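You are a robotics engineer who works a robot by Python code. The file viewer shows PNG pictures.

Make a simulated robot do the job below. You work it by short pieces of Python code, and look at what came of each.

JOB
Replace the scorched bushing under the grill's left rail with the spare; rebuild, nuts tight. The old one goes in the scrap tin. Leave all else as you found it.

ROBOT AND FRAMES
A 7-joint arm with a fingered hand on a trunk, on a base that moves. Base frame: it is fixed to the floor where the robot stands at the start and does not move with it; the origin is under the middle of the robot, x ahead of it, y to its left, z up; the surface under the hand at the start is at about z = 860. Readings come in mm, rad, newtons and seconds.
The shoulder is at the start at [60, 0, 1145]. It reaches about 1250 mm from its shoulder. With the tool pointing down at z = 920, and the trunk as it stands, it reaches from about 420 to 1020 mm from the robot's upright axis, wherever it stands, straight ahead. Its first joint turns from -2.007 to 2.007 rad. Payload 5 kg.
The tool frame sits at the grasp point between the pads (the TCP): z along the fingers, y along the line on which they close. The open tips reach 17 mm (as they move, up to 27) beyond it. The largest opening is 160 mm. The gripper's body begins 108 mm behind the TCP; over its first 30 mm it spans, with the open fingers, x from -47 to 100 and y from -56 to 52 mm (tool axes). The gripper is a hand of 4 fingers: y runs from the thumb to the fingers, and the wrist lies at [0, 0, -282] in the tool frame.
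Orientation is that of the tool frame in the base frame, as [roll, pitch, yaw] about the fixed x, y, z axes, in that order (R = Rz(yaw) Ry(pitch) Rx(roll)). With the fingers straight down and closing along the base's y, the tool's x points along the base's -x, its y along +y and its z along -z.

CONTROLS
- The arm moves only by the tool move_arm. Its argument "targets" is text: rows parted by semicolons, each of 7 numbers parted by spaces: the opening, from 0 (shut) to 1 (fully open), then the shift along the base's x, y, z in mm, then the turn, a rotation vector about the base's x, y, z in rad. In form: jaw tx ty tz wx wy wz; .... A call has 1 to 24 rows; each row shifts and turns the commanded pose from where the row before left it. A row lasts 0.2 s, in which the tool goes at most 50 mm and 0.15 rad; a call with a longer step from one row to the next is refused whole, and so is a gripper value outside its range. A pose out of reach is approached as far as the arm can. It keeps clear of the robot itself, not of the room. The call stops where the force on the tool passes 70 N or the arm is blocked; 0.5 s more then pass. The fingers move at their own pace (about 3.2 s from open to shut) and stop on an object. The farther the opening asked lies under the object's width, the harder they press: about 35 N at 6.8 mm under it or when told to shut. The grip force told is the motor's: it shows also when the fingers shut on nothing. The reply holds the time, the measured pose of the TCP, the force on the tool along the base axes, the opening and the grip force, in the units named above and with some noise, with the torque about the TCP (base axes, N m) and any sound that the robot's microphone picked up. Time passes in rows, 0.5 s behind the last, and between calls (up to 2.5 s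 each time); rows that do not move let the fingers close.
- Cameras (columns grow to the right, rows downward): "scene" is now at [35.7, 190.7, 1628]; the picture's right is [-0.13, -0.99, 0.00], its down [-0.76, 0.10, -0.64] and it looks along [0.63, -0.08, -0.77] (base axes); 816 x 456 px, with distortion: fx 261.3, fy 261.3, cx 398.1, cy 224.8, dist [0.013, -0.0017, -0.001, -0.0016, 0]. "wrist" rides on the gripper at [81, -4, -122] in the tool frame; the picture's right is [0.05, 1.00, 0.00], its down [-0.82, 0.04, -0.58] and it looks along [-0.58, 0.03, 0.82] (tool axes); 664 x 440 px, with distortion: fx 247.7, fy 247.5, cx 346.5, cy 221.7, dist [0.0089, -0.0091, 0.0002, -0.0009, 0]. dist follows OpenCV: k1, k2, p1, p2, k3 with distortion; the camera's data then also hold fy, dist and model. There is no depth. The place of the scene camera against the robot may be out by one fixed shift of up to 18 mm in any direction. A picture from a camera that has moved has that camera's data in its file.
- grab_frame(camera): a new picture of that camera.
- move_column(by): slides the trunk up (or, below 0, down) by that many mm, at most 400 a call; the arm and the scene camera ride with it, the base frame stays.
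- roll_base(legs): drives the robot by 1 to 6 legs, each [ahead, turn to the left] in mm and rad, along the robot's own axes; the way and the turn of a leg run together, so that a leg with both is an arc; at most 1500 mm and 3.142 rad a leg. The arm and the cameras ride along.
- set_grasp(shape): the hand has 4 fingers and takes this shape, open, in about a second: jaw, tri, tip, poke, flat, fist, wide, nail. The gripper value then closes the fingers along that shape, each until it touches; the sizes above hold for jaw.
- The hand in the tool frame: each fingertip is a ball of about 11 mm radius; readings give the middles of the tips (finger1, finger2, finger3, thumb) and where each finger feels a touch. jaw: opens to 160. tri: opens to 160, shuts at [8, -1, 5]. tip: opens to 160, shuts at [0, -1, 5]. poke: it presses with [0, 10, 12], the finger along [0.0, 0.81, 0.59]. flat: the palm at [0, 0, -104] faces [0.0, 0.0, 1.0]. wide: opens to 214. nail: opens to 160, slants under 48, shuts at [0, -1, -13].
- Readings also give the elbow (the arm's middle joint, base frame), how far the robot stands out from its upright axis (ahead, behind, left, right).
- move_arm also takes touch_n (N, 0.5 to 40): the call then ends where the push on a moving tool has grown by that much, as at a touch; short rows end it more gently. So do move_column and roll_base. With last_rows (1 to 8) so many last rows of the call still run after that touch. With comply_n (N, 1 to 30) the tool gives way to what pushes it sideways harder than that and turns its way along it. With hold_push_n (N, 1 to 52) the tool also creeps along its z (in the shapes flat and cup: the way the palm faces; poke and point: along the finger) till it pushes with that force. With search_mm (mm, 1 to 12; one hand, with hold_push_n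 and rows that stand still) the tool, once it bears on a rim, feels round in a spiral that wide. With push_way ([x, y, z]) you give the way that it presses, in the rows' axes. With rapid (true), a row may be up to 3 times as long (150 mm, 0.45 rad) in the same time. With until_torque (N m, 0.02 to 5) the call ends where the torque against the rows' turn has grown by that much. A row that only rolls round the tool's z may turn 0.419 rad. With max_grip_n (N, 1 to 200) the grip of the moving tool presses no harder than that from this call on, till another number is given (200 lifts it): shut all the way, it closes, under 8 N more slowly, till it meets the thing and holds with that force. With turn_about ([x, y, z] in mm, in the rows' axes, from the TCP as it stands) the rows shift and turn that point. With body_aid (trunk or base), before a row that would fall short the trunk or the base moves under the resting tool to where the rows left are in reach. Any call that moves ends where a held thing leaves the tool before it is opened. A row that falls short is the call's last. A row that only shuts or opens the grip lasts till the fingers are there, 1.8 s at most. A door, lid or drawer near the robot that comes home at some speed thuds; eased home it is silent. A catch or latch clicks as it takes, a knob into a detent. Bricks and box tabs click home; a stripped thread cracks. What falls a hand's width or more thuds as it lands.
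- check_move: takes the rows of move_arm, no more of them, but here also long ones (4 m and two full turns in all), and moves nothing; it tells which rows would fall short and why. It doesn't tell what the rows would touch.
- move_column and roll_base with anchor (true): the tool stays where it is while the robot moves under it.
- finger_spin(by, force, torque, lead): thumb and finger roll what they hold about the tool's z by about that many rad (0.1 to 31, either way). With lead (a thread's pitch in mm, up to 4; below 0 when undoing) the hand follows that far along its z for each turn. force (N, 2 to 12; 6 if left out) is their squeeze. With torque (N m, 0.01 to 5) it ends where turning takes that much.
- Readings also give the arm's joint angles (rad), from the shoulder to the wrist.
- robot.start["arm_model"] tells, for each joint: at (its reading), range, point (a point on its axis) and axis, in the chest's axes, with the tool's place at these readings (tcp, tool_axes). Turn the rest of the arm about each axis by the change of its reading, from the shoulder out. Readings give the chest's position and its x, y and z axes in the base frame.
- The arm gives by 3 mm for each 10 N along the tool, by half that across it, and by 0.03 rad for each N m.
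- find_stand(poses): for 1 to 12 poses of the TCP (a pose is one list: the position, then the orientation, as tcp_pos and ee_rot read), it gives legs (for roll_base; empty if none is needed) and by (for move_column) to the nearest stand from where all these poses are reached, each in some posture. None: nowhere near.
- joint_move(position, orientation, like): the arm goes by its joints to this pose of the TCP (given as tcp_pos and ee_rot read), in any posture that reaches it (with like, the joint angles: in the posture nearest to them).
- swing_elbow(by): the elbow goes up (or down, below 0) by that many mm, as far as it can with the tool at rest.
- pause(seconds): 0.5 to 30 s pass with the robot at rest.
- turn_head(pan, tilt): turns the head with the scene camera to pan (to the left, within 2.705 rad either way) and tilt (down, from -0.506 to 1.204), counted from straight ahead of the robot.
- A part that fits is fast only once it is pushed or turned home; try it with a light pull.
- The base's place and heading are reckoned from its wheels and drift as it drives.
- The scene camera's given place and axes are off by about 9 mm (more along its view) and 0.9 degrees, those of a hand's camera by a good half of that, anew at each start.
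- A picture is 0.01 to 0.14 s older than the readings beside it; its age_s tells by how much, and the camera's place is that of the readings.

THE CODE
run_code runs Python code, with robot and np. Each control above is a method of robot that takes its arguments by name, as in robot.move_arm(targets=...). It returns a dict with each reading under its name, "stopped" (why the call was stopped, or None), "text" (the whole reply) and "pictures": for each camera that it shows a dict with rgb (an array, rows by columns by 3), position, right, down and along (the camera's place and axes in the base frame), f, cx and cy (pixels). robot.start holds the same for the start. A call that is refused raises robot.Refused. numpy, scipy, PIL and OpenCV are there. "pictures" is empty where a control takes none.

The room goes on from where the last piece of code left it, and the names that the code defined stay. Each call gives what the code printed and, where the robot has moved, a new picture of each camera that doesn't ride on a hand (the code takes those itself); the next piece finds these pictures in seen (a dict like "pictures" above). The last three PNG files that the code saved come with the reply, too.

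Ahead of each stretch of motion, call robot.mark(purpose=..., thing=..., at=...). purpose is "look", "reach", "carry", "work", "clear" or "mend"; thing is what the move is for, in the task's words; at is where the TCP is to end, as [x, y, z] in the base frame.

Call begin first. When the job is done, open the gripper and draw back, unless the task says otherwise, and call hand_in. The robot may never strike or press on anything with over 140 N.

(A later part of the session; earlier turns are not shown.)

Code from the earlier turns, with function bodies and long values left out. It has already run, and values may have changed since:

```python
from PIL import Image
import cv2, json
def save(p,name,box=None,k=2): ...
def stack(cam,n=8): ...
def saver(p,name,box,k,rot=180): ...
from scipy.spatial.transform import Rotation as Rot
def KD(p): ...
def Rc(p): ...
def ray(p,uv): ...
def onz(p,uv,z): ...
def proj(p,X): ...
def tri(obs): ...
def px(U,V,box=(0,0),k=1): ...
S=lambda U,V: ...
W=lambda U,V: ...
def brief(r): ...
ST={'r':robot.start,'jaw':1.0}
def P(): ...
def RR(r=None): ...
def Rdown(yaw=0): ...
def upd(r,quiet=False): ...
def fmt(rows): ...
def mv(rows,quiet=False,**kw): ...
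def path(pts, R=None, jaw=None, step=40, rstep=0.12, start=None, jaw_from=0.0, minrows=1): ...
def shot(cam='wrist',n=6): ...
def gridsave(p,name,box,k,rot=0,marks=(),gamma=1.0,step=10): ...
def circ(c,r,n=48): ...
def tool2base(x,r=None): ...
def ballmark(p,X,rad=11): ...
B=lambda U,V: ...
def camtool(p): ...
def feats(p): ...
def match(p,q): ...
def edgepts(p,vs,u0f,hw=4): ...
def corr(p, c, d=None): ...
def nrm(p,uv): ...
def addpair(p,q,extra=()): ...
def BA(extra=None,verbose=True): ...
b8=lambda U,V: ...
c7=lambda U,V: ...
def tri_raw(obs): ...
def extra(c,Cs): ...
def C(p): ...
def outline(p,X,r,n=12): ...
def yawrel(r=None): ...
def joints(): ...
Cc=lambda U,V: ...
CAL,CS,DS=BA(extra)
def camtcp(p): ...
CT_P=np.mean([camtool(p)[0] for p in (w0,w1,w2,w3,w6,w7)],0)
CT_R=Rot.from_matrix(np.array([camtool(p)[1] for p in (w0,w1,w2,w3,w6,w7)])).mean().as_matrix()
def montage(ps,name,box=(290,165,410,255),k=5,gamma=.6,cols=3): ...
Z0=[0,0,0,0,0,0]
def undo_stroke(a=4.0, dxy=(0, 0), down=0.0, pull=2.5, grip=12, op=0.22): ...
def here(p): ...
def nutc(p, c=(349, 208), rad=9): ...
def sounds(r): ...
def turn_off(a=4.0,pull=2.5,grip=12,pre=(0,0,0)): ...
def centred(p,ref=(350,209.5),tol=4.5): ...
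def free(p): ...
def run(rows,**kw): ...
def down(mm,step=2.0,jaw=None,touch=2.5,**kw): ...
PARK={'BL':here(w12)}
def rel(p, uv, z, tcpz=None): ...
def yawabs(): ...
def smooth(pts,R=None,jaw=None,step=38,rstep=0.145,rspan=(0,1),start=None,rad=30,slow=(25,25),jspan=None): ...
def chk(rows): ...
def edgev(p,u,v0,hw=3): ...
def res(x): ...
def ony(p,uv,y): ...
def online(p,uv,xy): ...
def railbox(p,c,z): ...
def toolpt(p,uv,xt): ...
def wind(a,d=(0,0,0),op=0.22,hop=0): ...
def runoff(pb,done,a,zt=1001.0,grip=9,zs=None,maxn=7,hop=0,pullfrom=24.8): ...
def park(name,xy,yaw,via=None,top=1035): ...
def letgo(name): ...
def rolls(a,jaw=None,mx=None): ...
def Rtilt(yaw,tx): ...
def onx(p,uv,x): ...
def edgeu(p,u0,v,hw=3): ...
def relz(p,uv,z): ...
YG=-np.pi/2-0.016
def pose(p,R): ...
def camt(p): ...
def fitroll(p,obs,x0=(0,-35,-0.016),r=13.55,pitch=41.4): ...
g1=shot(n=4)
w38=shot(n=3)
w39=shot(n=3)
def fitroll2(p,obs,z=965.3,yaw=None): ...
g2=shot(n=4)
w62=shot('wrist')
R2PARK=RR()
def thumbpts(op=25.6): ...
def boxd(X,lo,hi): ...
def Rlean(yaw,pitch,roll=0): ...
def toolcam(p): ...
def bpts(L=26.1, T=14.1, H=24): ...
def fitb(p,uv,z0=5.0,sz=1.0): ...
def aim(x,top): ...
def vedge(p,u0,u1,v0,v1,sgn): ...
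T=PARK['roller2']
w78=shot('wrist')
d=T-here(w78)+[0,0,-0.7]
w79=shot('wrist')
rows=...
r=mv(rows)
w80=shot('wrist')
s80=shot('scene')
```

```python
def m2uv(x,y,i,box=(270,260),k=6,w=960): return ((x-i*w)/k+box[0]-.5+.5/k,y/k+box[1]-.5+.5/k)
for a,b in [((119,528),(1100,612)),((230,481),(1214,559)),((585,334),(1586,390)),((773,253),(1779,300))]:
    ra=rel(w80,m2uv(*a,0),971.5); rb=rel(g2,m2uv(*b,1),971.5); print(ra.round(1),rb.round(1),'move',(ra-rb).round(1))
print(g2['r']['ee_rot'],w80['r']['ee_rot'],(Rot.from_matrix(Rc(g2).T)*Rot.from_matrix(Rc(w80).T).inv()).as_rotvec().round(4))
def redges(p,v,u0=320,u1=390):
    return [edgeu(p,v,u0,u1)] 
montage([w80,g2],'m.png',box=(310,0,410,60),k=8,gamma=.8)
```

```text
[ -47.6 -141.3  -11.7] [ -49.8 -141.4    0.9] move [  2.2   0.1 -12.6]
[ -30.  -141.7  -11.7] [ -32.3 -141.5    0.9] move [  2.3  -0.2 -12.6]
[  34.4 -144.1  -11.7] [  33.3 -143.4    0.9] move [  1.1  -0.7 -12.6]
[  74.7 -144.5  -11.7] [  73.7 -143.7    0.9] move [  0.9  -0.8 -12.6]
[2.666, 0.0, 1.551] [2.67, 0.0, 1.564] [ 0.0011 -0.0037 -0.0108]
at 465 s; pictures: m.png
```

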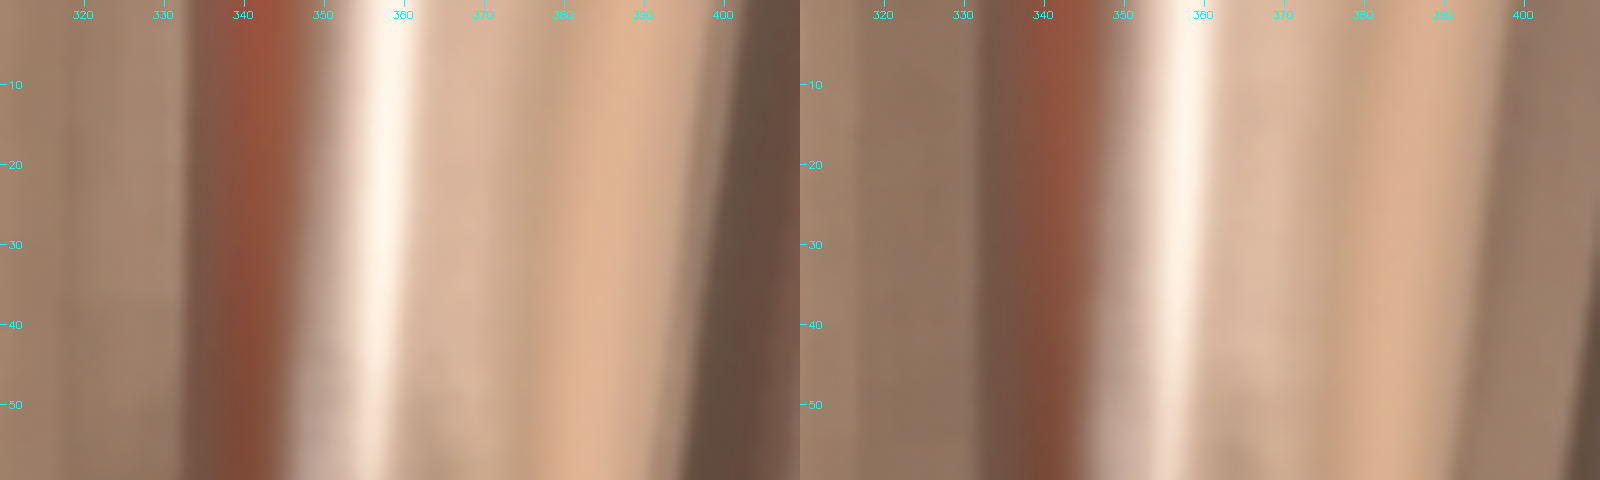

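```python
rows=[[0,0.8,-0.3,-2,0,0,0],[0,0.3,0,-2,0,0,0]]+[[0,0,0,-2,0,0,0]]*7
r=mv(rows,touch_n=4); print(sounds(r))
w81=shot('wrist'); print(here(w81),yawabs()); montage([w81,g2],'m.png',box=(270,260,430,380),k=6,gamma=.8)
s81=shot('scene'); save(s81,'s81.png',box=(310,170,450,270),k=8)
```

```text
stopped=stopped in row 8: the force on the tool changed by as much as was asked; the commanded pose now lies on the row's line, as far along as the tool got | time=466.6 | tcp_pos=[474.6, 170.5, 972.7] | ee_rot=[2.668, 0.001, 1.561] | contact_force=[-0.7, -0.3, -1.3] | moment=[-0.02, 0.01, 0.02] | finger_gap=23.4 | finger_force=19.5
    fingertips: [[29.6, 21.0, 6.4], [-0.6, 22.9, 6.0], [-30.2, 21.7, 6.3], [0.2, -23.0, 3.8]] ; touch: [[30.2, 14.0, 6.3], [-0.7, 13.1, 6.2], [-29.3, 12.8, 6.7], [0.3, -13.6, 6.3]] ; joints allow a turn about the tool's z of: [1.222, -4.887]
[]
[474.45 170.95 972.25] -1.5805926535897932
at 467 s; pictures: scene, m.png, s81.png
```

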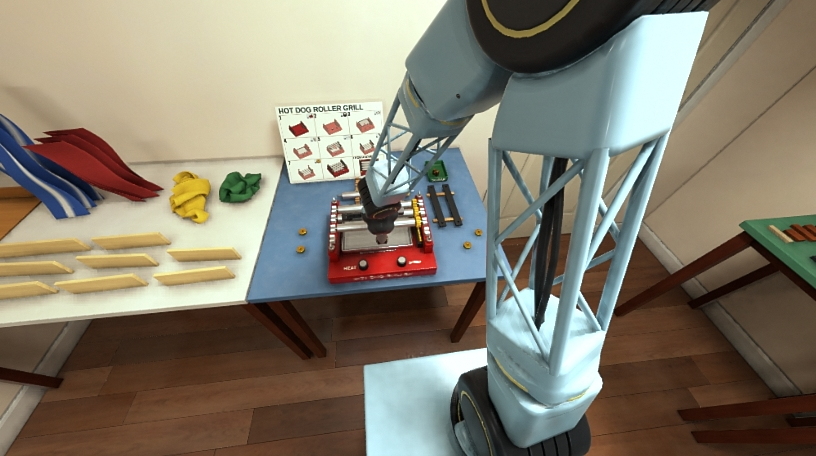

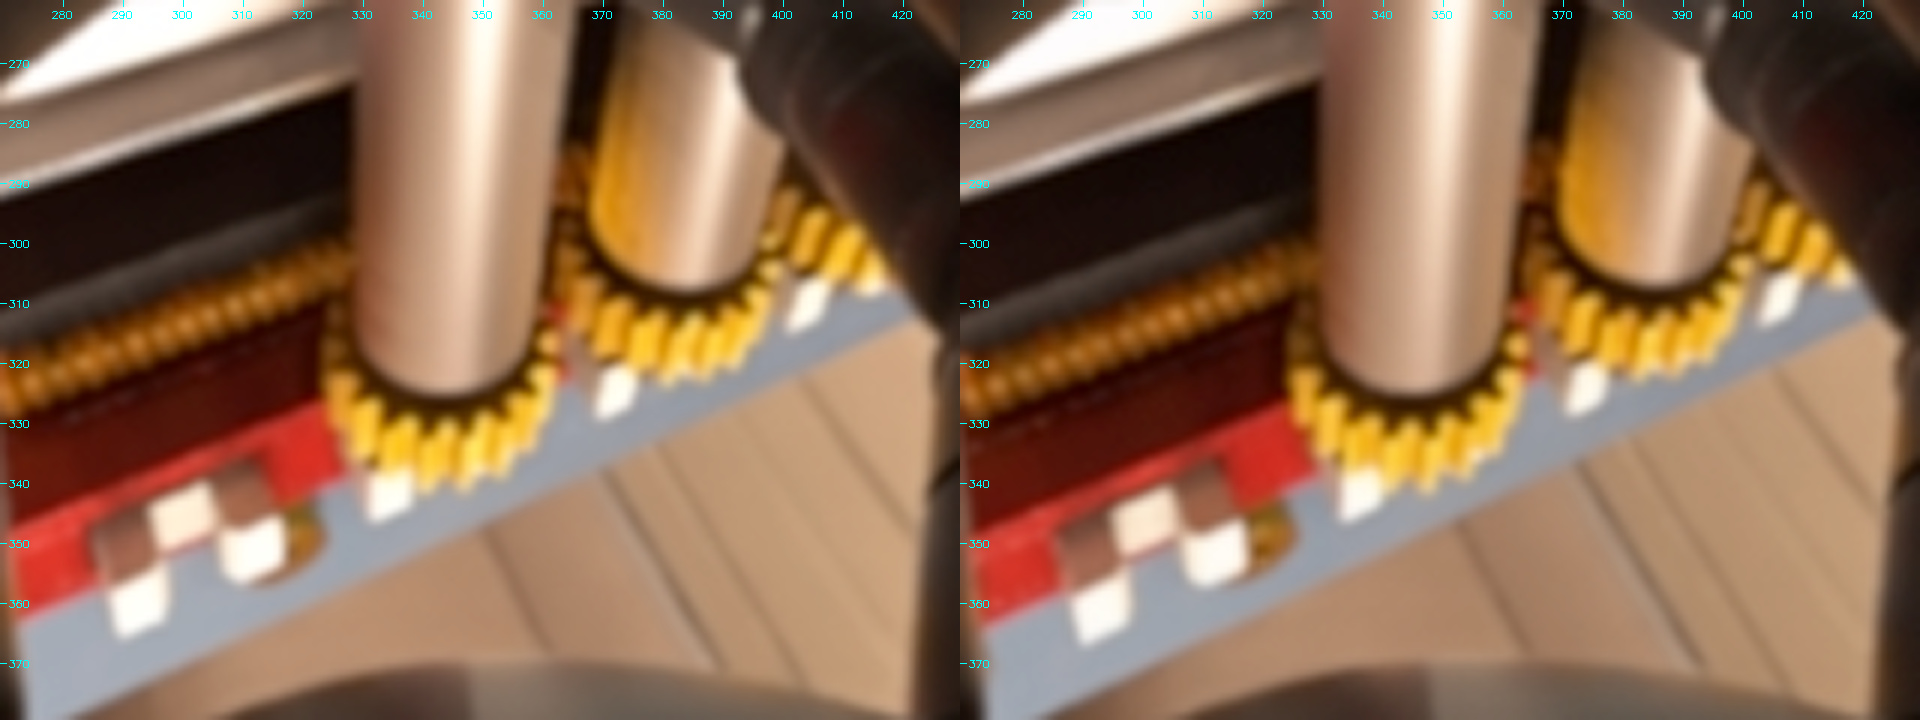

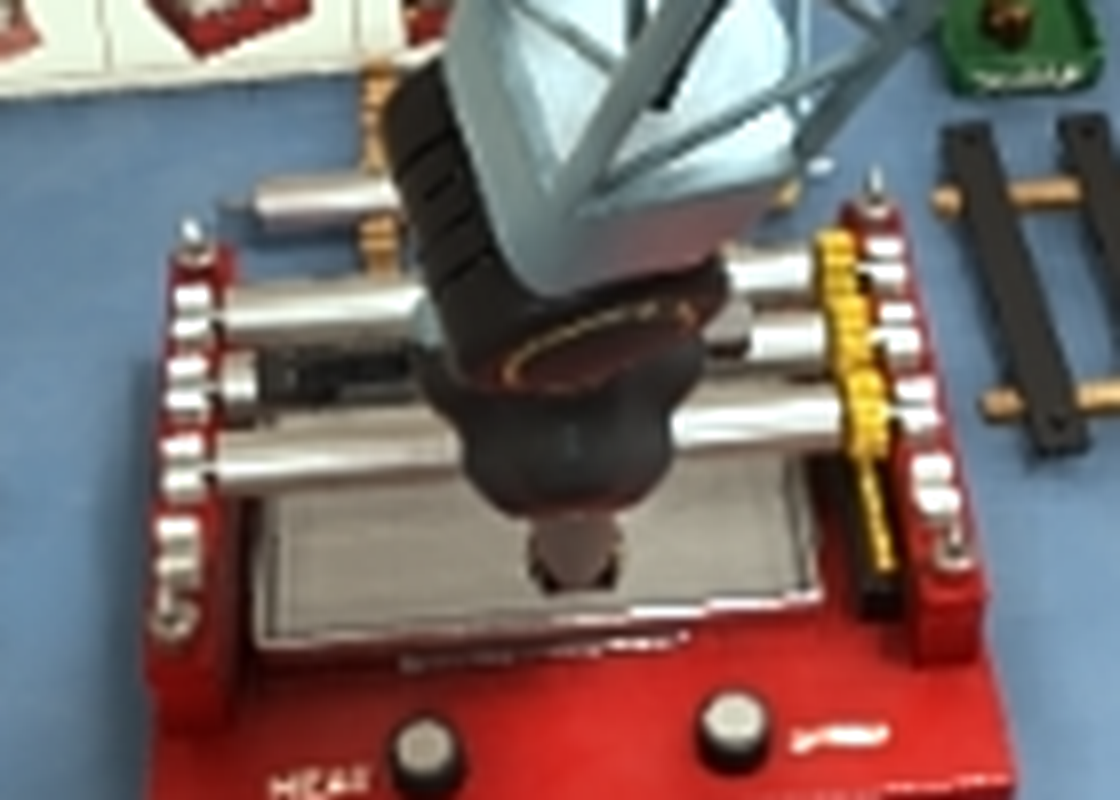

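```python
robot.mark(purpose='clear',thing='second roller',at=[462,170,1000])
ax=-RR().apply([0,0,1])
r=mv([[0.195,-0.5,0,0,0,0,0],[0.195,*(ax*5),0,0,0],[0.195,*(ax*10),0,0,0],[0.21,*(ax*10+[2,0,3]),0,0,0]],quiet=True); print(r['contact_force'],r['finger_gap'],sounds(r))
T=np.array(PARK['roller1'])
robot.mark(purpose='reach',thing='front roller (in the rack)',at=list(T.round(1)))
rows=smooth([[470,170,1030],[690,169,1035],T+[0,0,75],T+[0,0,30]],R=RR(w38['r']),jaw=0.22,rspan=(0.1,0.7),rad=40)
if chk(rows): r=mv(rows)
w82=shot('wrist'); print(here(w82),yawabs(),T,here(w39)); montage([w82,w39],'m.png',box=(230,0,470,340),k=3,gamma=.8)
s82=shot('scene'); save(s82,'s82.png',box=(310,170,450,270),k=8)
```

```text
[0.1, -0.5, 0.0] 32.9 []
12 rows: every row is in reach
stopped=None | time=471.6 | tcp_pos=[713.3, 167.5, 918.5] | ee_rot=[-3.139, 0.003, 1.559] | contact_force=[0.8, 0.5, 0.7] | moment=[-0.04, 0.04, -0.01] | finger_gap=34.5 | finger_force=0.1
    fingertips: [[29.6, 27.7, 6.5], [-0.5, 28.1, 6.6], [-30.1, 27.5, 6.3], [-0.3, -30.0, 4.1]] ; joints allow a turn about the tool's z of: [3.316, -3.84]
[712.75 168.05 918.8 ] -1.5825926535897932 [711.35 169.15 891.05] [710.55 169.15 922.45]
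at 472 s; pictures: scene, m.png, s82.png
```

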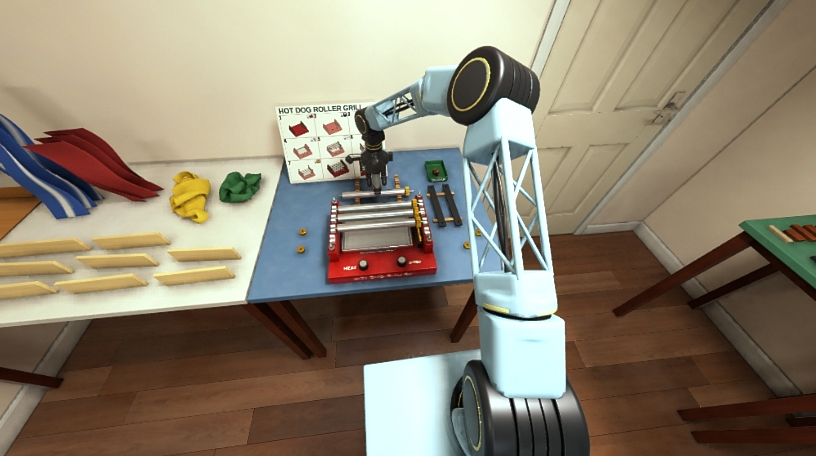

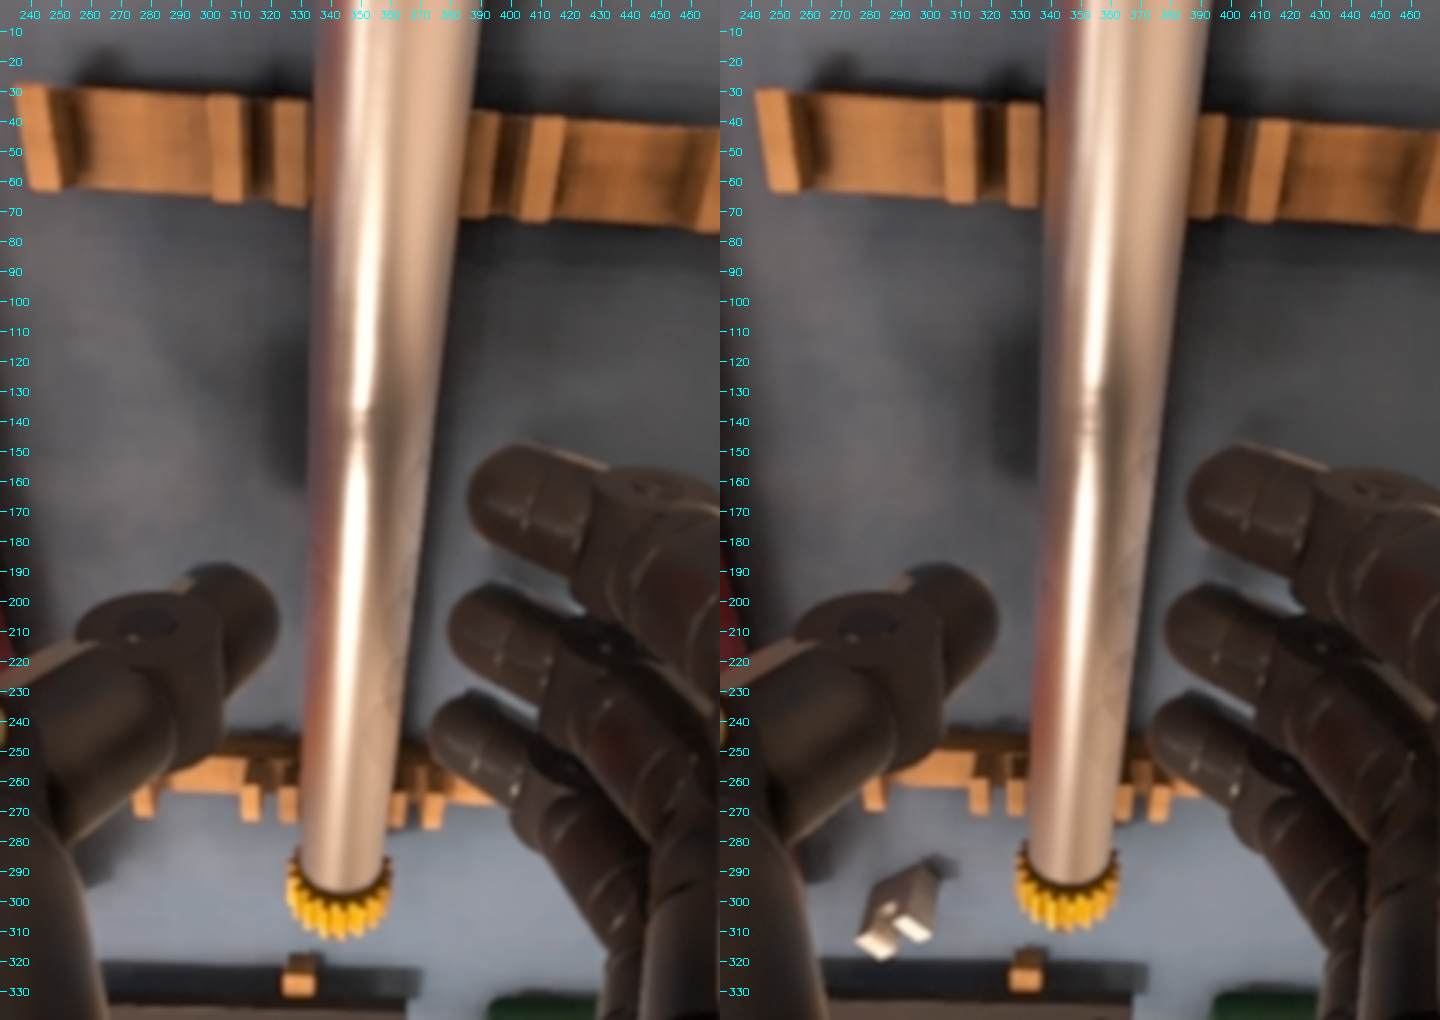

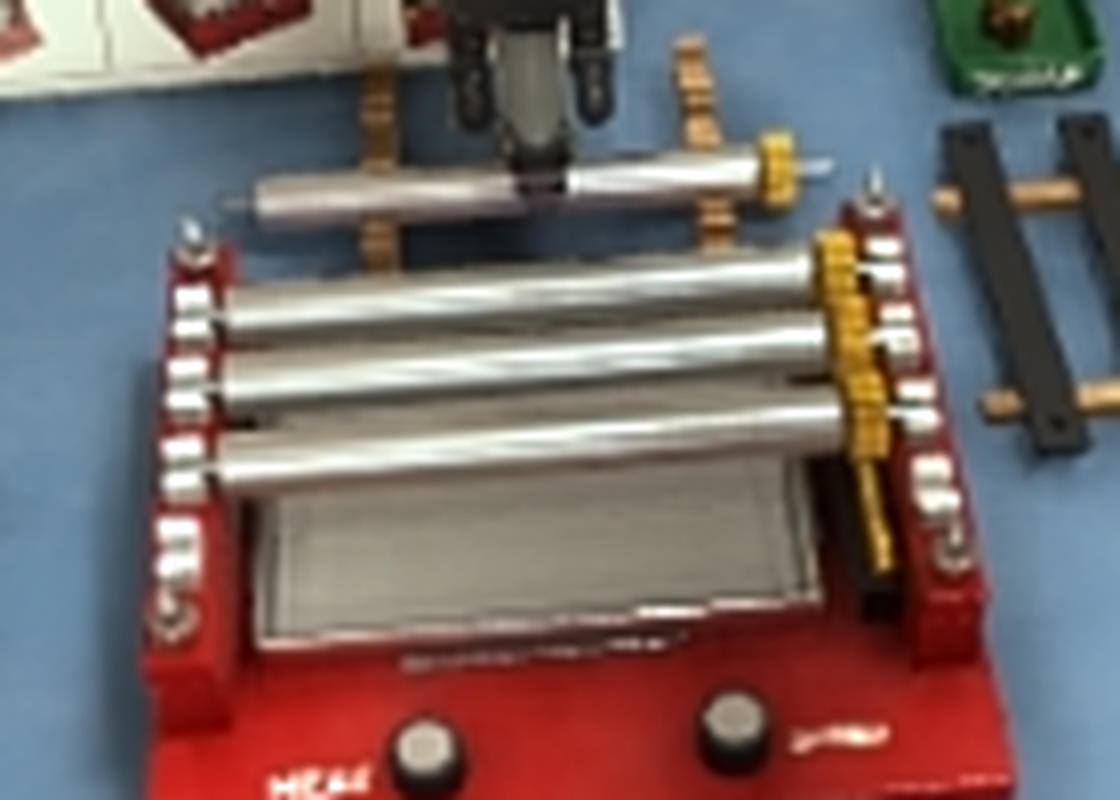

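```python
d=T-here(w82)+[-0.3,0,-0.5]
rows=[[0.22,d[0]/2,d[1]/2,d[2]*.3,0,0,0],[0.22,d[0]/2,d[1]/2,d[2]*.3,0,0,0],[0.22,0,0,d[2]*.22,0,0,0],[0.22,0,0,d[2]*.18,0,0,0]]
r=mv(rows,touch_n=3)
if not r['stopped']: r=mv([[0,*Z0],[0,*Z0]],max_grip_n=20)
w83=shot('wrist'); print(here(w83),yawabs()); montage([w83,w38,w79],'m.png',box=(280,140,420,360),k=4,gamma=.8)
```

```text
stopped=None | time=473.2 | tcp_pos=[712.9, 167.6, 890.2] | ee_rot=[-3.139, 0.003, 1.559] | contact_force=[-0.2, 0.6, 0.0] | moment=[0.01, 0.01, 0.01] | finger_gap=34.5 | finger_force=0.0
    fingertips: [[29.6, 27.7, 6.5], [-0.5, 28.1, 6.6], [-30.1, 27.5, 6.3], [-0.3, -30.0, 4.1]] ; joints allow a turn about the tool's z of: [3.316, -3.84]
stopped=None | time=474.5 | tcp_pos=[712.8, 167.5, 890.1] | ee_rot=[-3.141, 0.003, 1.557] | contact_force=[0.1, 0.0, 0.7] | moment=[0.0, 0.06, 0.0] | finger_gap=22.4 | finger_force=20.2
    mean force: [0.08, 0.19, 0.18] ; fingertips: [[29.6, 22.2, 6.7], [0.5, 21.9, 5.9], [-29.6, 21.1, 7.3], [0.4, -22.9, 3.7]] ; touch: [[30.4, 13.5, 6.1], [-0.6, 12.9, 5.2], [-30.4, 13.4, 6.4], [0.4, -13.4, 4.4]] ; joints allow a turn about the tool's z of: [3.316, -3.84]
[711.5  168.55 890.35] -1.5845926535897936
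at 474 s; pictures: scene, m.png
```

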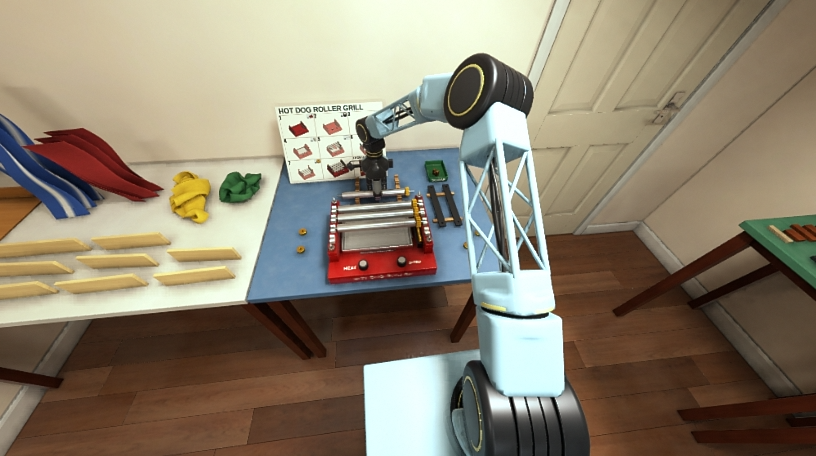

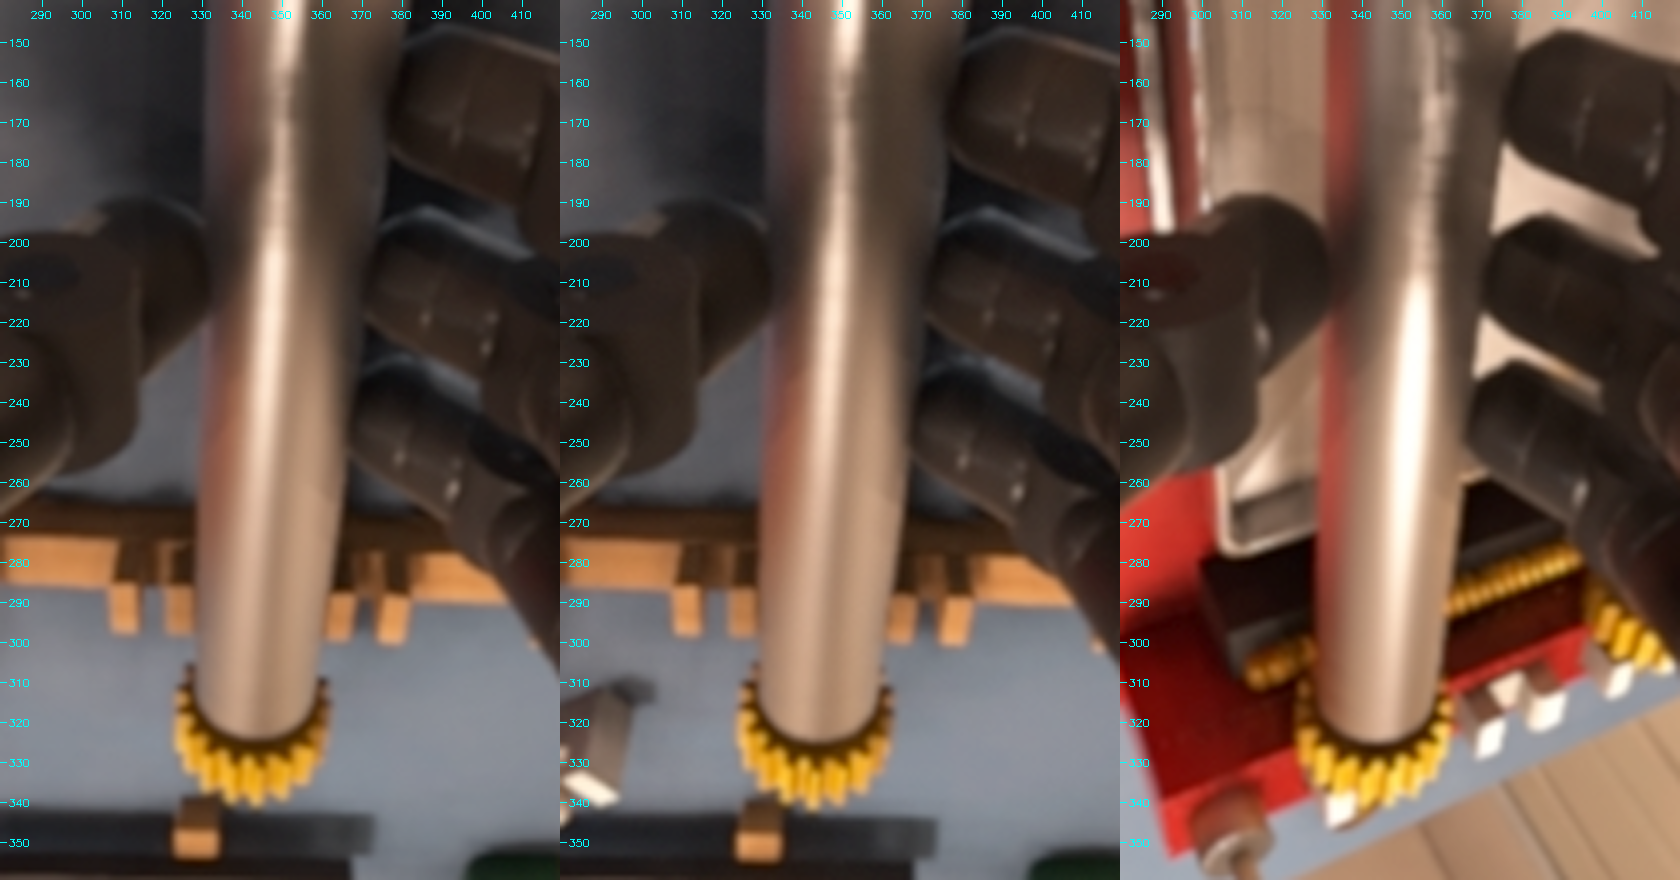

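```python
robot.mark(purpose='carry',thing='front roller (back to its seat)',at=[432,169.3,970])
p0=P()
Rs=Rot.from_euler('xyz',[2.666,0,1.558])
rows=[[0,0,0,4,0,0,0]]+smooth([[p0[0],169,1036],[436,169.3,1036],[432.3,169.3,983]],R=Rs,start=p0+[0,0,4],rspan=(0.3,0.8),rad=45,step=36,slow=(25,35))
if chk(rows): r=mv(rows); print(sounds(r))
w84=shot('wrist'); print(here(w84),yawabs()); montage([w84,g1],'m.png',box=(270,260,430,380),k=6,gamma=.8)
s84=shot('scene'); save(s84,'s84.png',box=(310,170,450,270),k=8)
```

```text
16 rows: every row is in reach
stopped=None | time=478.1 | tcp_pos=[429.8, 171.4, 983.2] | ee_rot=[2.67, -0.005, 1.558] | contact_force=[-0.6, 0.3, -2.3] | moment=[-0.03, 0.01, -0.03] | finger_gap=22.6 | finger_force=19.8
    fingertips: [[30.2, 21.2, 6.3], [0.4, 21.2, 6.5], [-29.4, 20.2, 6.0], [0.4, -22.9, 3.7]] ; touch: [[30.3, 12.6, 5.7], [-0.3, 12.8, 6.0], [-30.0, 13.1, 6.3], [0.4, -12.9, 4.4]] ; joints allow a turn about the tool's z of: [1.047, -4.887]
[]
[429.45 171.9  983.35] -1.583592653589793
at 478 s; pictures: scene, m.png, s84.png
```

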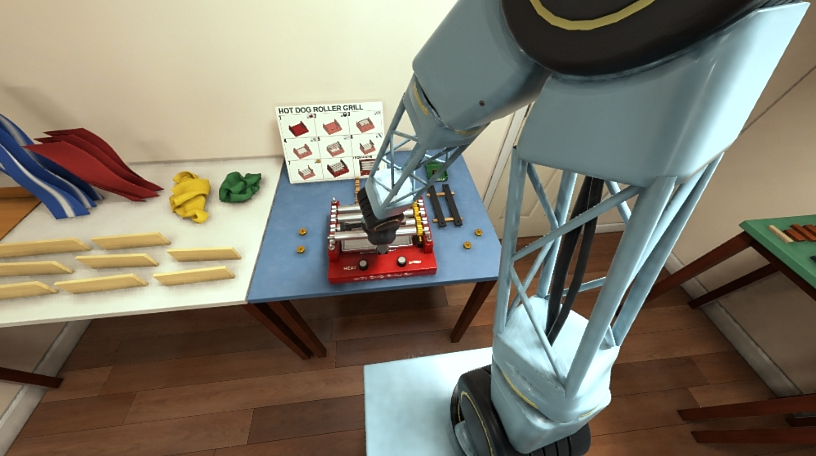

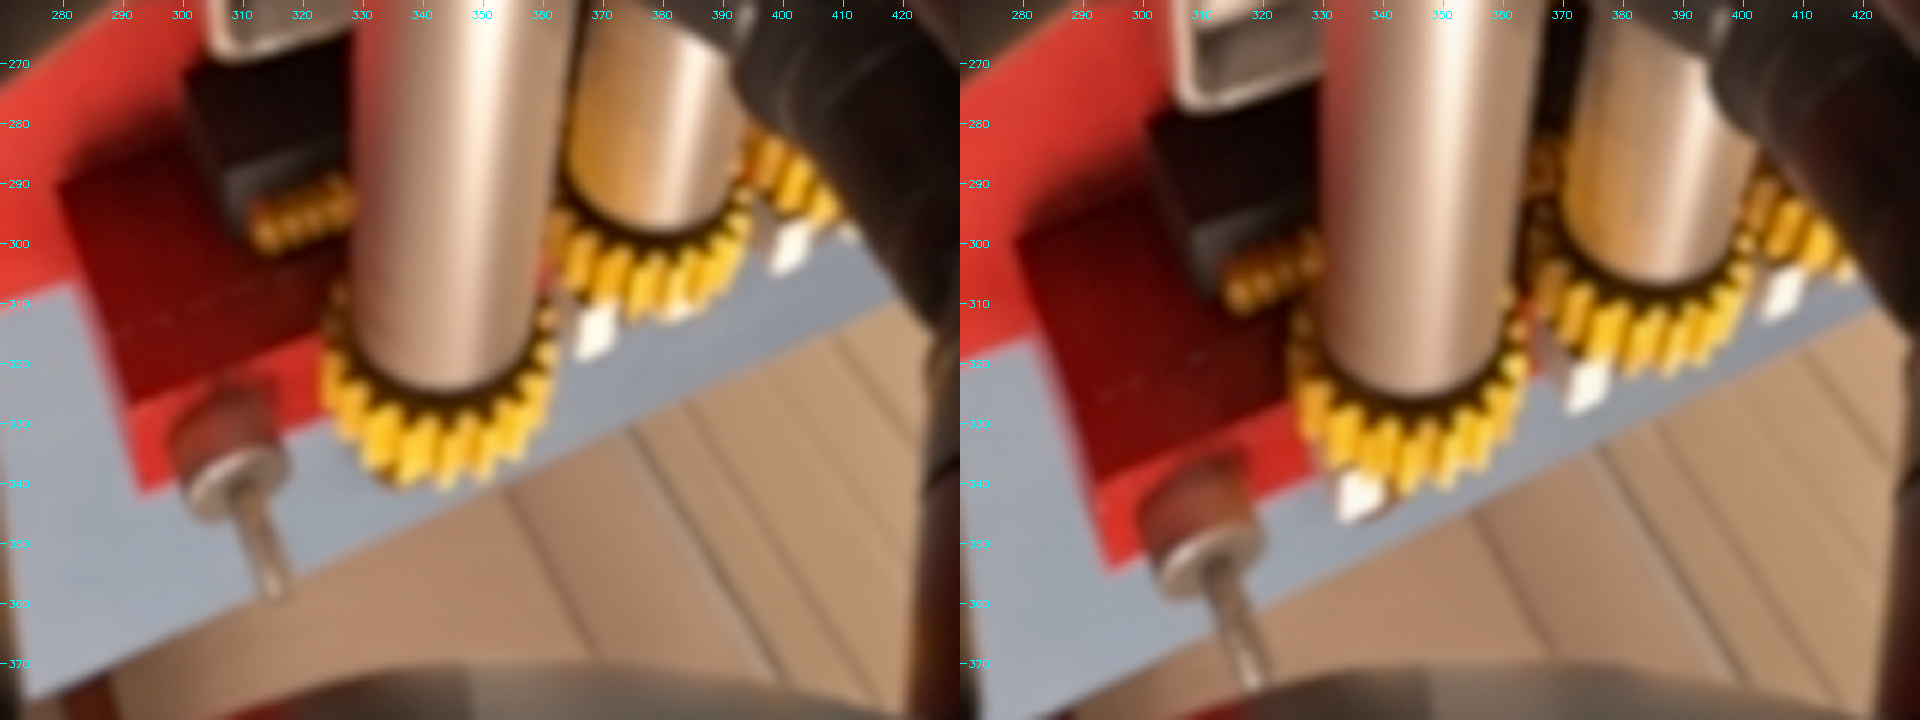

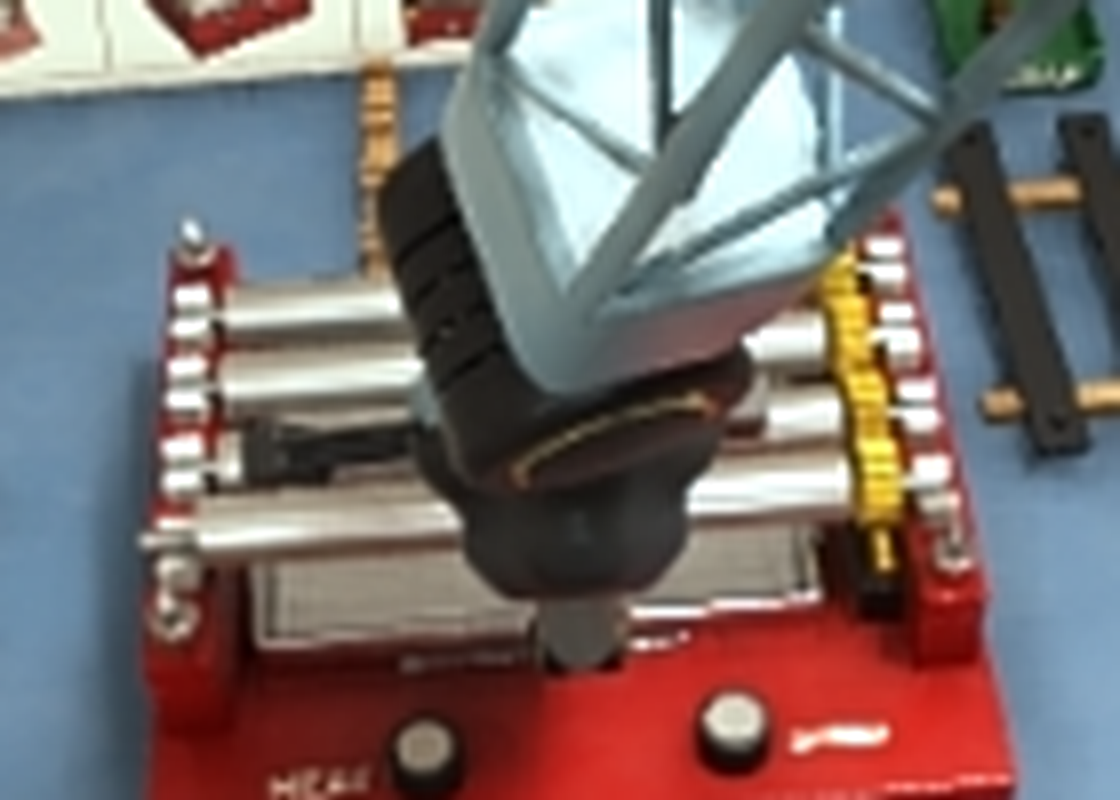

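```python
def planeshift(pa,pb,box,z,za=None,zb=None):
    # rectify both pictures on the plane z (TCP-relative) and find the shift of the scene; returns the TCP move a->b
    out=[]
    xs=np.arange(box[0],box[1],.5); ys=np.arange(box[2],box[3],.5); X,Y=np.meshgrid(xs,ys)
    for p,zz in ((pa,za),(pb,zb)):
        q=corr(p,CAL); t=np.array(p['position'])-(Rc(p).T@CT_R.T)@CT_P; h=here(p)
        Pw=np.c_[X.ravel()-h[0]+t[0],Y.ravel()-h[1]+t[1],np.full(X.size,t[2]+z-(h[2] if zz is None else zz))]
        uv=proj(q,Pw).reshape(*X.shape,2).astype(np.float32)
        out.append(cv2.remap(p['rgb'],uv[...,0],uv[...,1],cv2.INTER_CUBIC))
    g=[cv2.cvtColor(o,cv2.COLOR_RGB2GRAY).astype(np.float32) for o in out]; g=[cv2.GaussianBlur(a,(0,0),1.5)-cv2.GaussianBlur(a,(0,0),6) for a in g]
    m=14; res=cv2.matchTemplate(g[0],g[1][m:-m,m:-m],cv2.TM_CCOEFF_NORMED); j,i=np.unravel_index(res.argmax(),res.shape)
    s=np.array([i-m,j-m])*.5
    return (here(pb)-here(pa))[:2]+s,s,res.max().round(2),out
print([(here(g1)+rel(g1,uv,z)).round(0) for uv,z in [((168,15),905),((279,64),915),((182,86),925)]])
ims=[]
for box,z in [((318,362,258,288),905),((385,420,225,260),912)]:
    mvv,s,c,o=planeshift(w84,g1,box,z); print('move',mvv.round(1),'reading error',s,c); ims+=[cv2.resize(a,(350,300)) for a in o]
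Image.fromarray(np.hstack(ims)).save('m.png')
for a,b in [((233,480),(1208,565)),((596,335),(1590,388)),((792,250),(1784,297))]:
    ra=rel(w84,m2uv(*a,0),971.5); rb=rel(g1,m2uv(*b,1),971.5); print(ra.round(1),rb.round(1),'move',(ra-rb).round(1))
print((Rot.from_matrix(Rc(g1).T)*Rot.from_matrix(Rc(w84).T).inv()).as_rotvec().round(4))
```

```text
[array([364., 262., 905.]), array([412., 243., 915.]), array([361., 235., 925.])]
move [1.8 1.2] reading error [-0.5  4. ] 0.99
move [ 2.8 -2.8] reading error [0.5 0. ] 0.98
[ -29.9 -140.8  -11.9] [ -33. -140.    2.] move [  3.1  -0.9 -13.9]
[  36.2 -144.9  -11.9] [  34.1 -141.6    2. ] move [  2.1  -3.3 -13.9]
[  78.5 -145.3  -11.9] [  74.9 -142.2    2. ] move [  3.6  -3.  -13.9]
[-0.0043 -0.0121 -0.0047]
at 478 s; pictures: m.png
```

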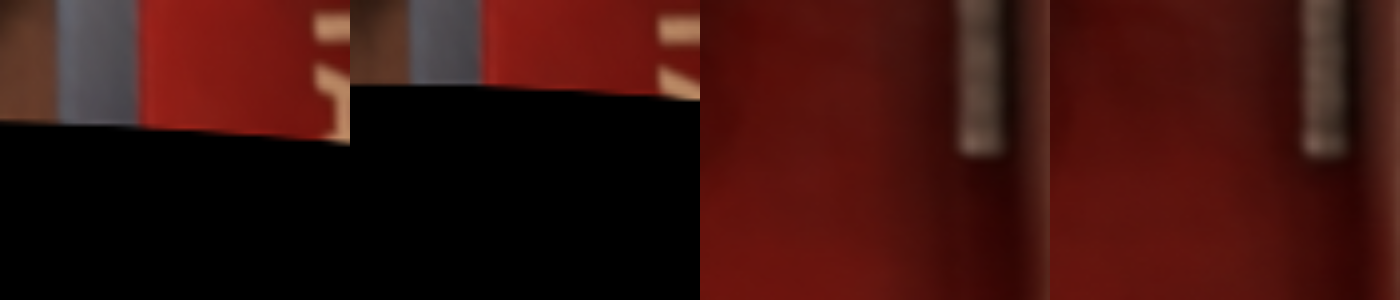

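```python
r=mv([[0,1.6,-1.5,-1.5,-0.002,-0.003,0],[0,1.0,-1.0,-2,-0.002,-0.003,0]],touch_n=4)
w85=shot('wrist'); print(here(w85),yawabs())
mvv,s,c,o=planeshift(w85,g1,(385,420,225,260),912); print('move',mvv.round(1),s,c)
if not r['stopped'] and np.abs(mvv).max()<2.5:
    rows=[[0,mvv[0]*.7,mvv[1]*.7,-1.5,0,0,0]]+[[0,0,0,-2,0,0,0]]*6
    r=mv(rows,touch_n=4); print(sounds(r))
w86=shot('wrist'); print(here(w86),yawabs()); montage([w86,g1],'m.png',box=(270,260,430,380),k=6,gamma=.8)
s86=shot('scene'); save(s86,'s86.png',box=(310,170,450,270),k=8)
```

```text
stopped=None | time=479.0 | tcp_pos=[434.1, 167.9, 981.9] | ee_rot=[2.664, -0.002, 1.562] | contact_force=[0.8, 0.0, -2.5] | moment=[-0.01, 0.02, -0.01] | finger_gap=22.6 | finger_force=19.9
    fingertips: [[30.2, 21.2, 6.3], [0.4, 21.2, 6.5], [-29.4, 20.2, 6.0], [0.4, -22.9, 3.7]] ; touch: [[30.1, 13.3, 5.4], [-0.3, 13.3, 5.6], [-30.2, 13.0, 6.5], [0.2, -13.9, 4.2]] ; joints allow a turn about the tool's z of: [1.047, -4.887]
[433.5  168.8  981.55] -1.5795926535897933
move [ 0.2 -0.2] [ 2.  -0.5] 0.97
stopped=stopped in row 7: the force on the tool changed by as much as was asked; the commanded pose now lies on the row's line, as far along as the tool got | time=481.2 | tcp_pos=[434.4, 168.6, 969.6] | ee_rot=[2.664, -0.001, 1.562] | contact_force=[-0.3, -0.5, -0.6] | moment=[0.02, 0.0, -0.02] | finger_gap=22.7 | finger_force=19.6
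    fingertips: [[30.2, 21.2, 6.3], [0.4, 21.2, 6.5], [-29.4, 20.2, 6.0], [0.4, -22.9, 3.7]] ; touch: [[29.3, 13.2, 6.2], [-0.1, 13.1, 6.0], [-29.4, 13.5, 5.9], [0.4, -13.6, 3.9]] ; joints allow a turn about the tool's z of: [0.873, -5.061]
[]
[433.3 168.6 969.8] -1.5795926535897933
at 484 s; pictures: scene, m.png, s86.png
```

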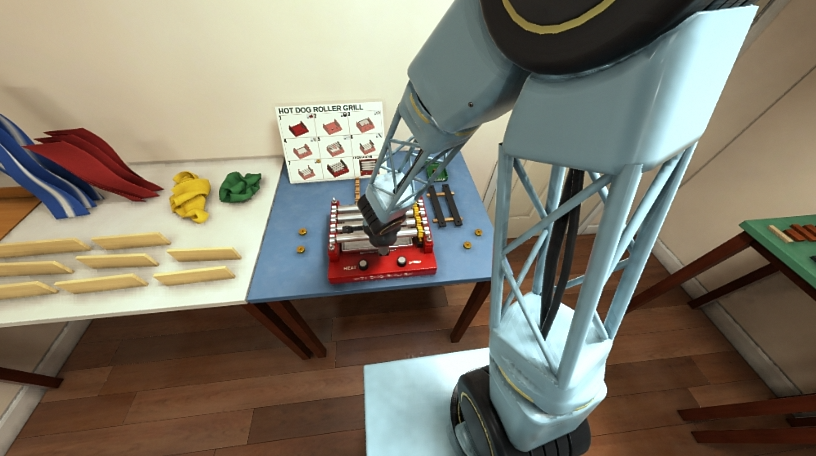

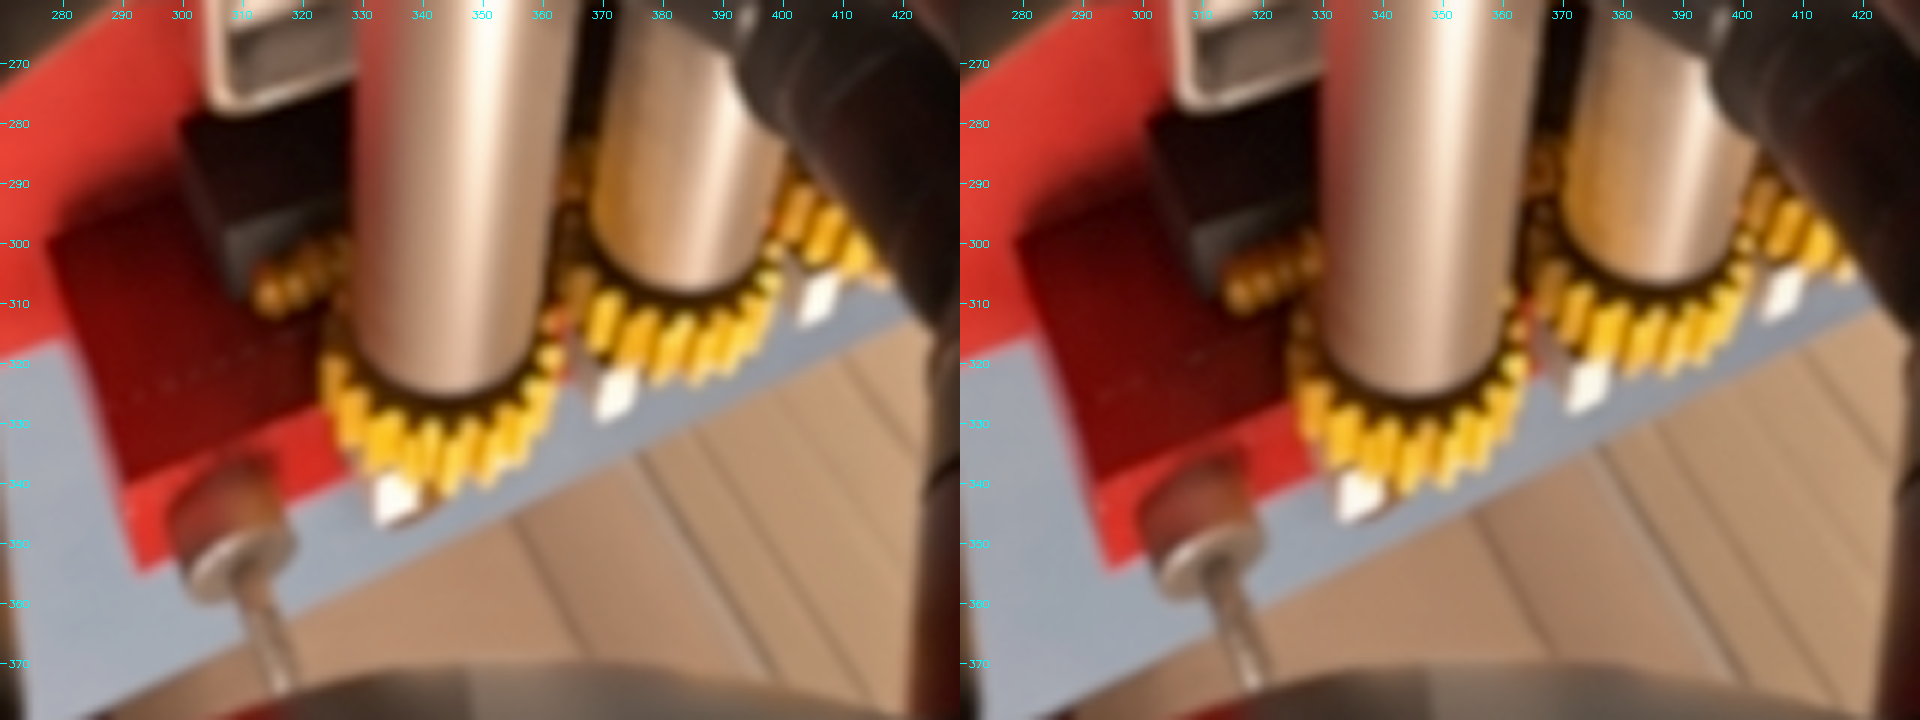

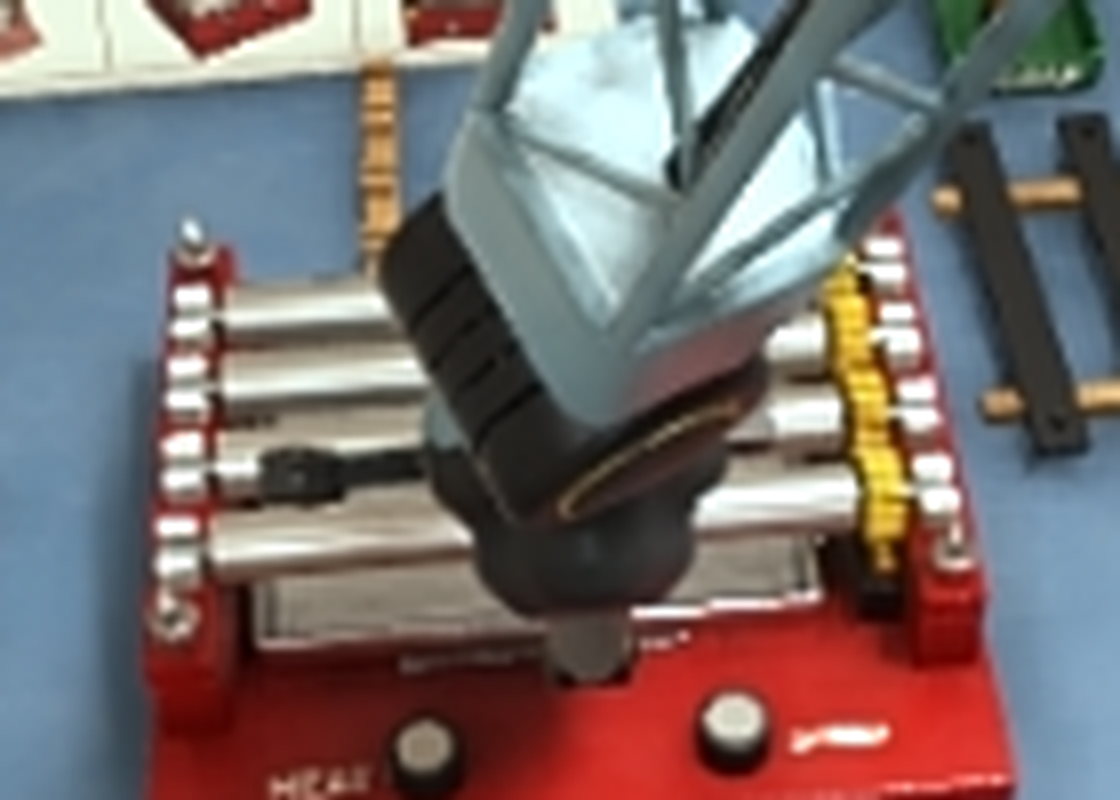

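```python
robot.mark(purpose='clear',thing='front roller',at=[430,150,1030])
ax=-RR().apply([0,0,1]); p0=P()
rows=[[0.195,-0.5,0,0,0,0,0],[0.195,*(ax*5),0,0,0],[0.195,*(ax*10),0,0,0]]
st=p0+ax*15+[-.5,0,0]
rows+=smooth([st+ax*18,[432,140,1040]],R=Rtilt(YG-0.2,0.28),jaw=0.3,start=st,rspan=(0.3,1),step=25,slow=(10,10))
r=mv(rows,quiet=True); print(r['contact_force'],r['finger_gap'],sounds(r))
r=robot.set_grasp(shape='tip'); upd(r,True); ST['jaw']=1.0
s87=shot('scene'); w87=shot('wrist')
robot.mark(purpose='reach',thing='right rail',at=[630,-124,881])
rows=smooth([[520,20,1045],[615,-110,990],[630,-124,925]],R=Rdown(-np.pi),jaw=0.21,rspan=(0,0.9),rad=60,step=34)
if chk(rows): r=mv(rows)
w88=shot('wrist'); print(here(w88),yawabs()); gridsave(w88,'w88.png',(0,0,664,440),2,step=50,gamma=.8)
s88=shot('scene'); save(s88,'s88.png',box=(310,170,490,270),k=7); save(w87,'w87.png',k=2)
```

```text
[1.1, -0.7, 0.1] 47.9 []
14 rows: every row is in reach
stopped=None | time=490.8 | tcp_pos=[627.6, -128.2, 924.1] | ee_rot=[-3.14, 0.0, -0.001] | contact_force=[0.5, 0.1, -0.6] | moment=[-0.05, 0.0, -0.01] | finger_gap=32.0 | finger_force=0.0
    fingertips: [[31.0, 123.4, -12.4], [0.2, 22.5, 5.2], [-30.4, 121.7, -13.5], [0.1, -28.4, 3.5]] ; joints allow a turn about the tool's z of: [2.443, -5.236]
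[ 627.75 -127.25  924.3 ] -3.142592653589793
at 491 s; pictures: scene, w88.png, s88.png, w87.png
```

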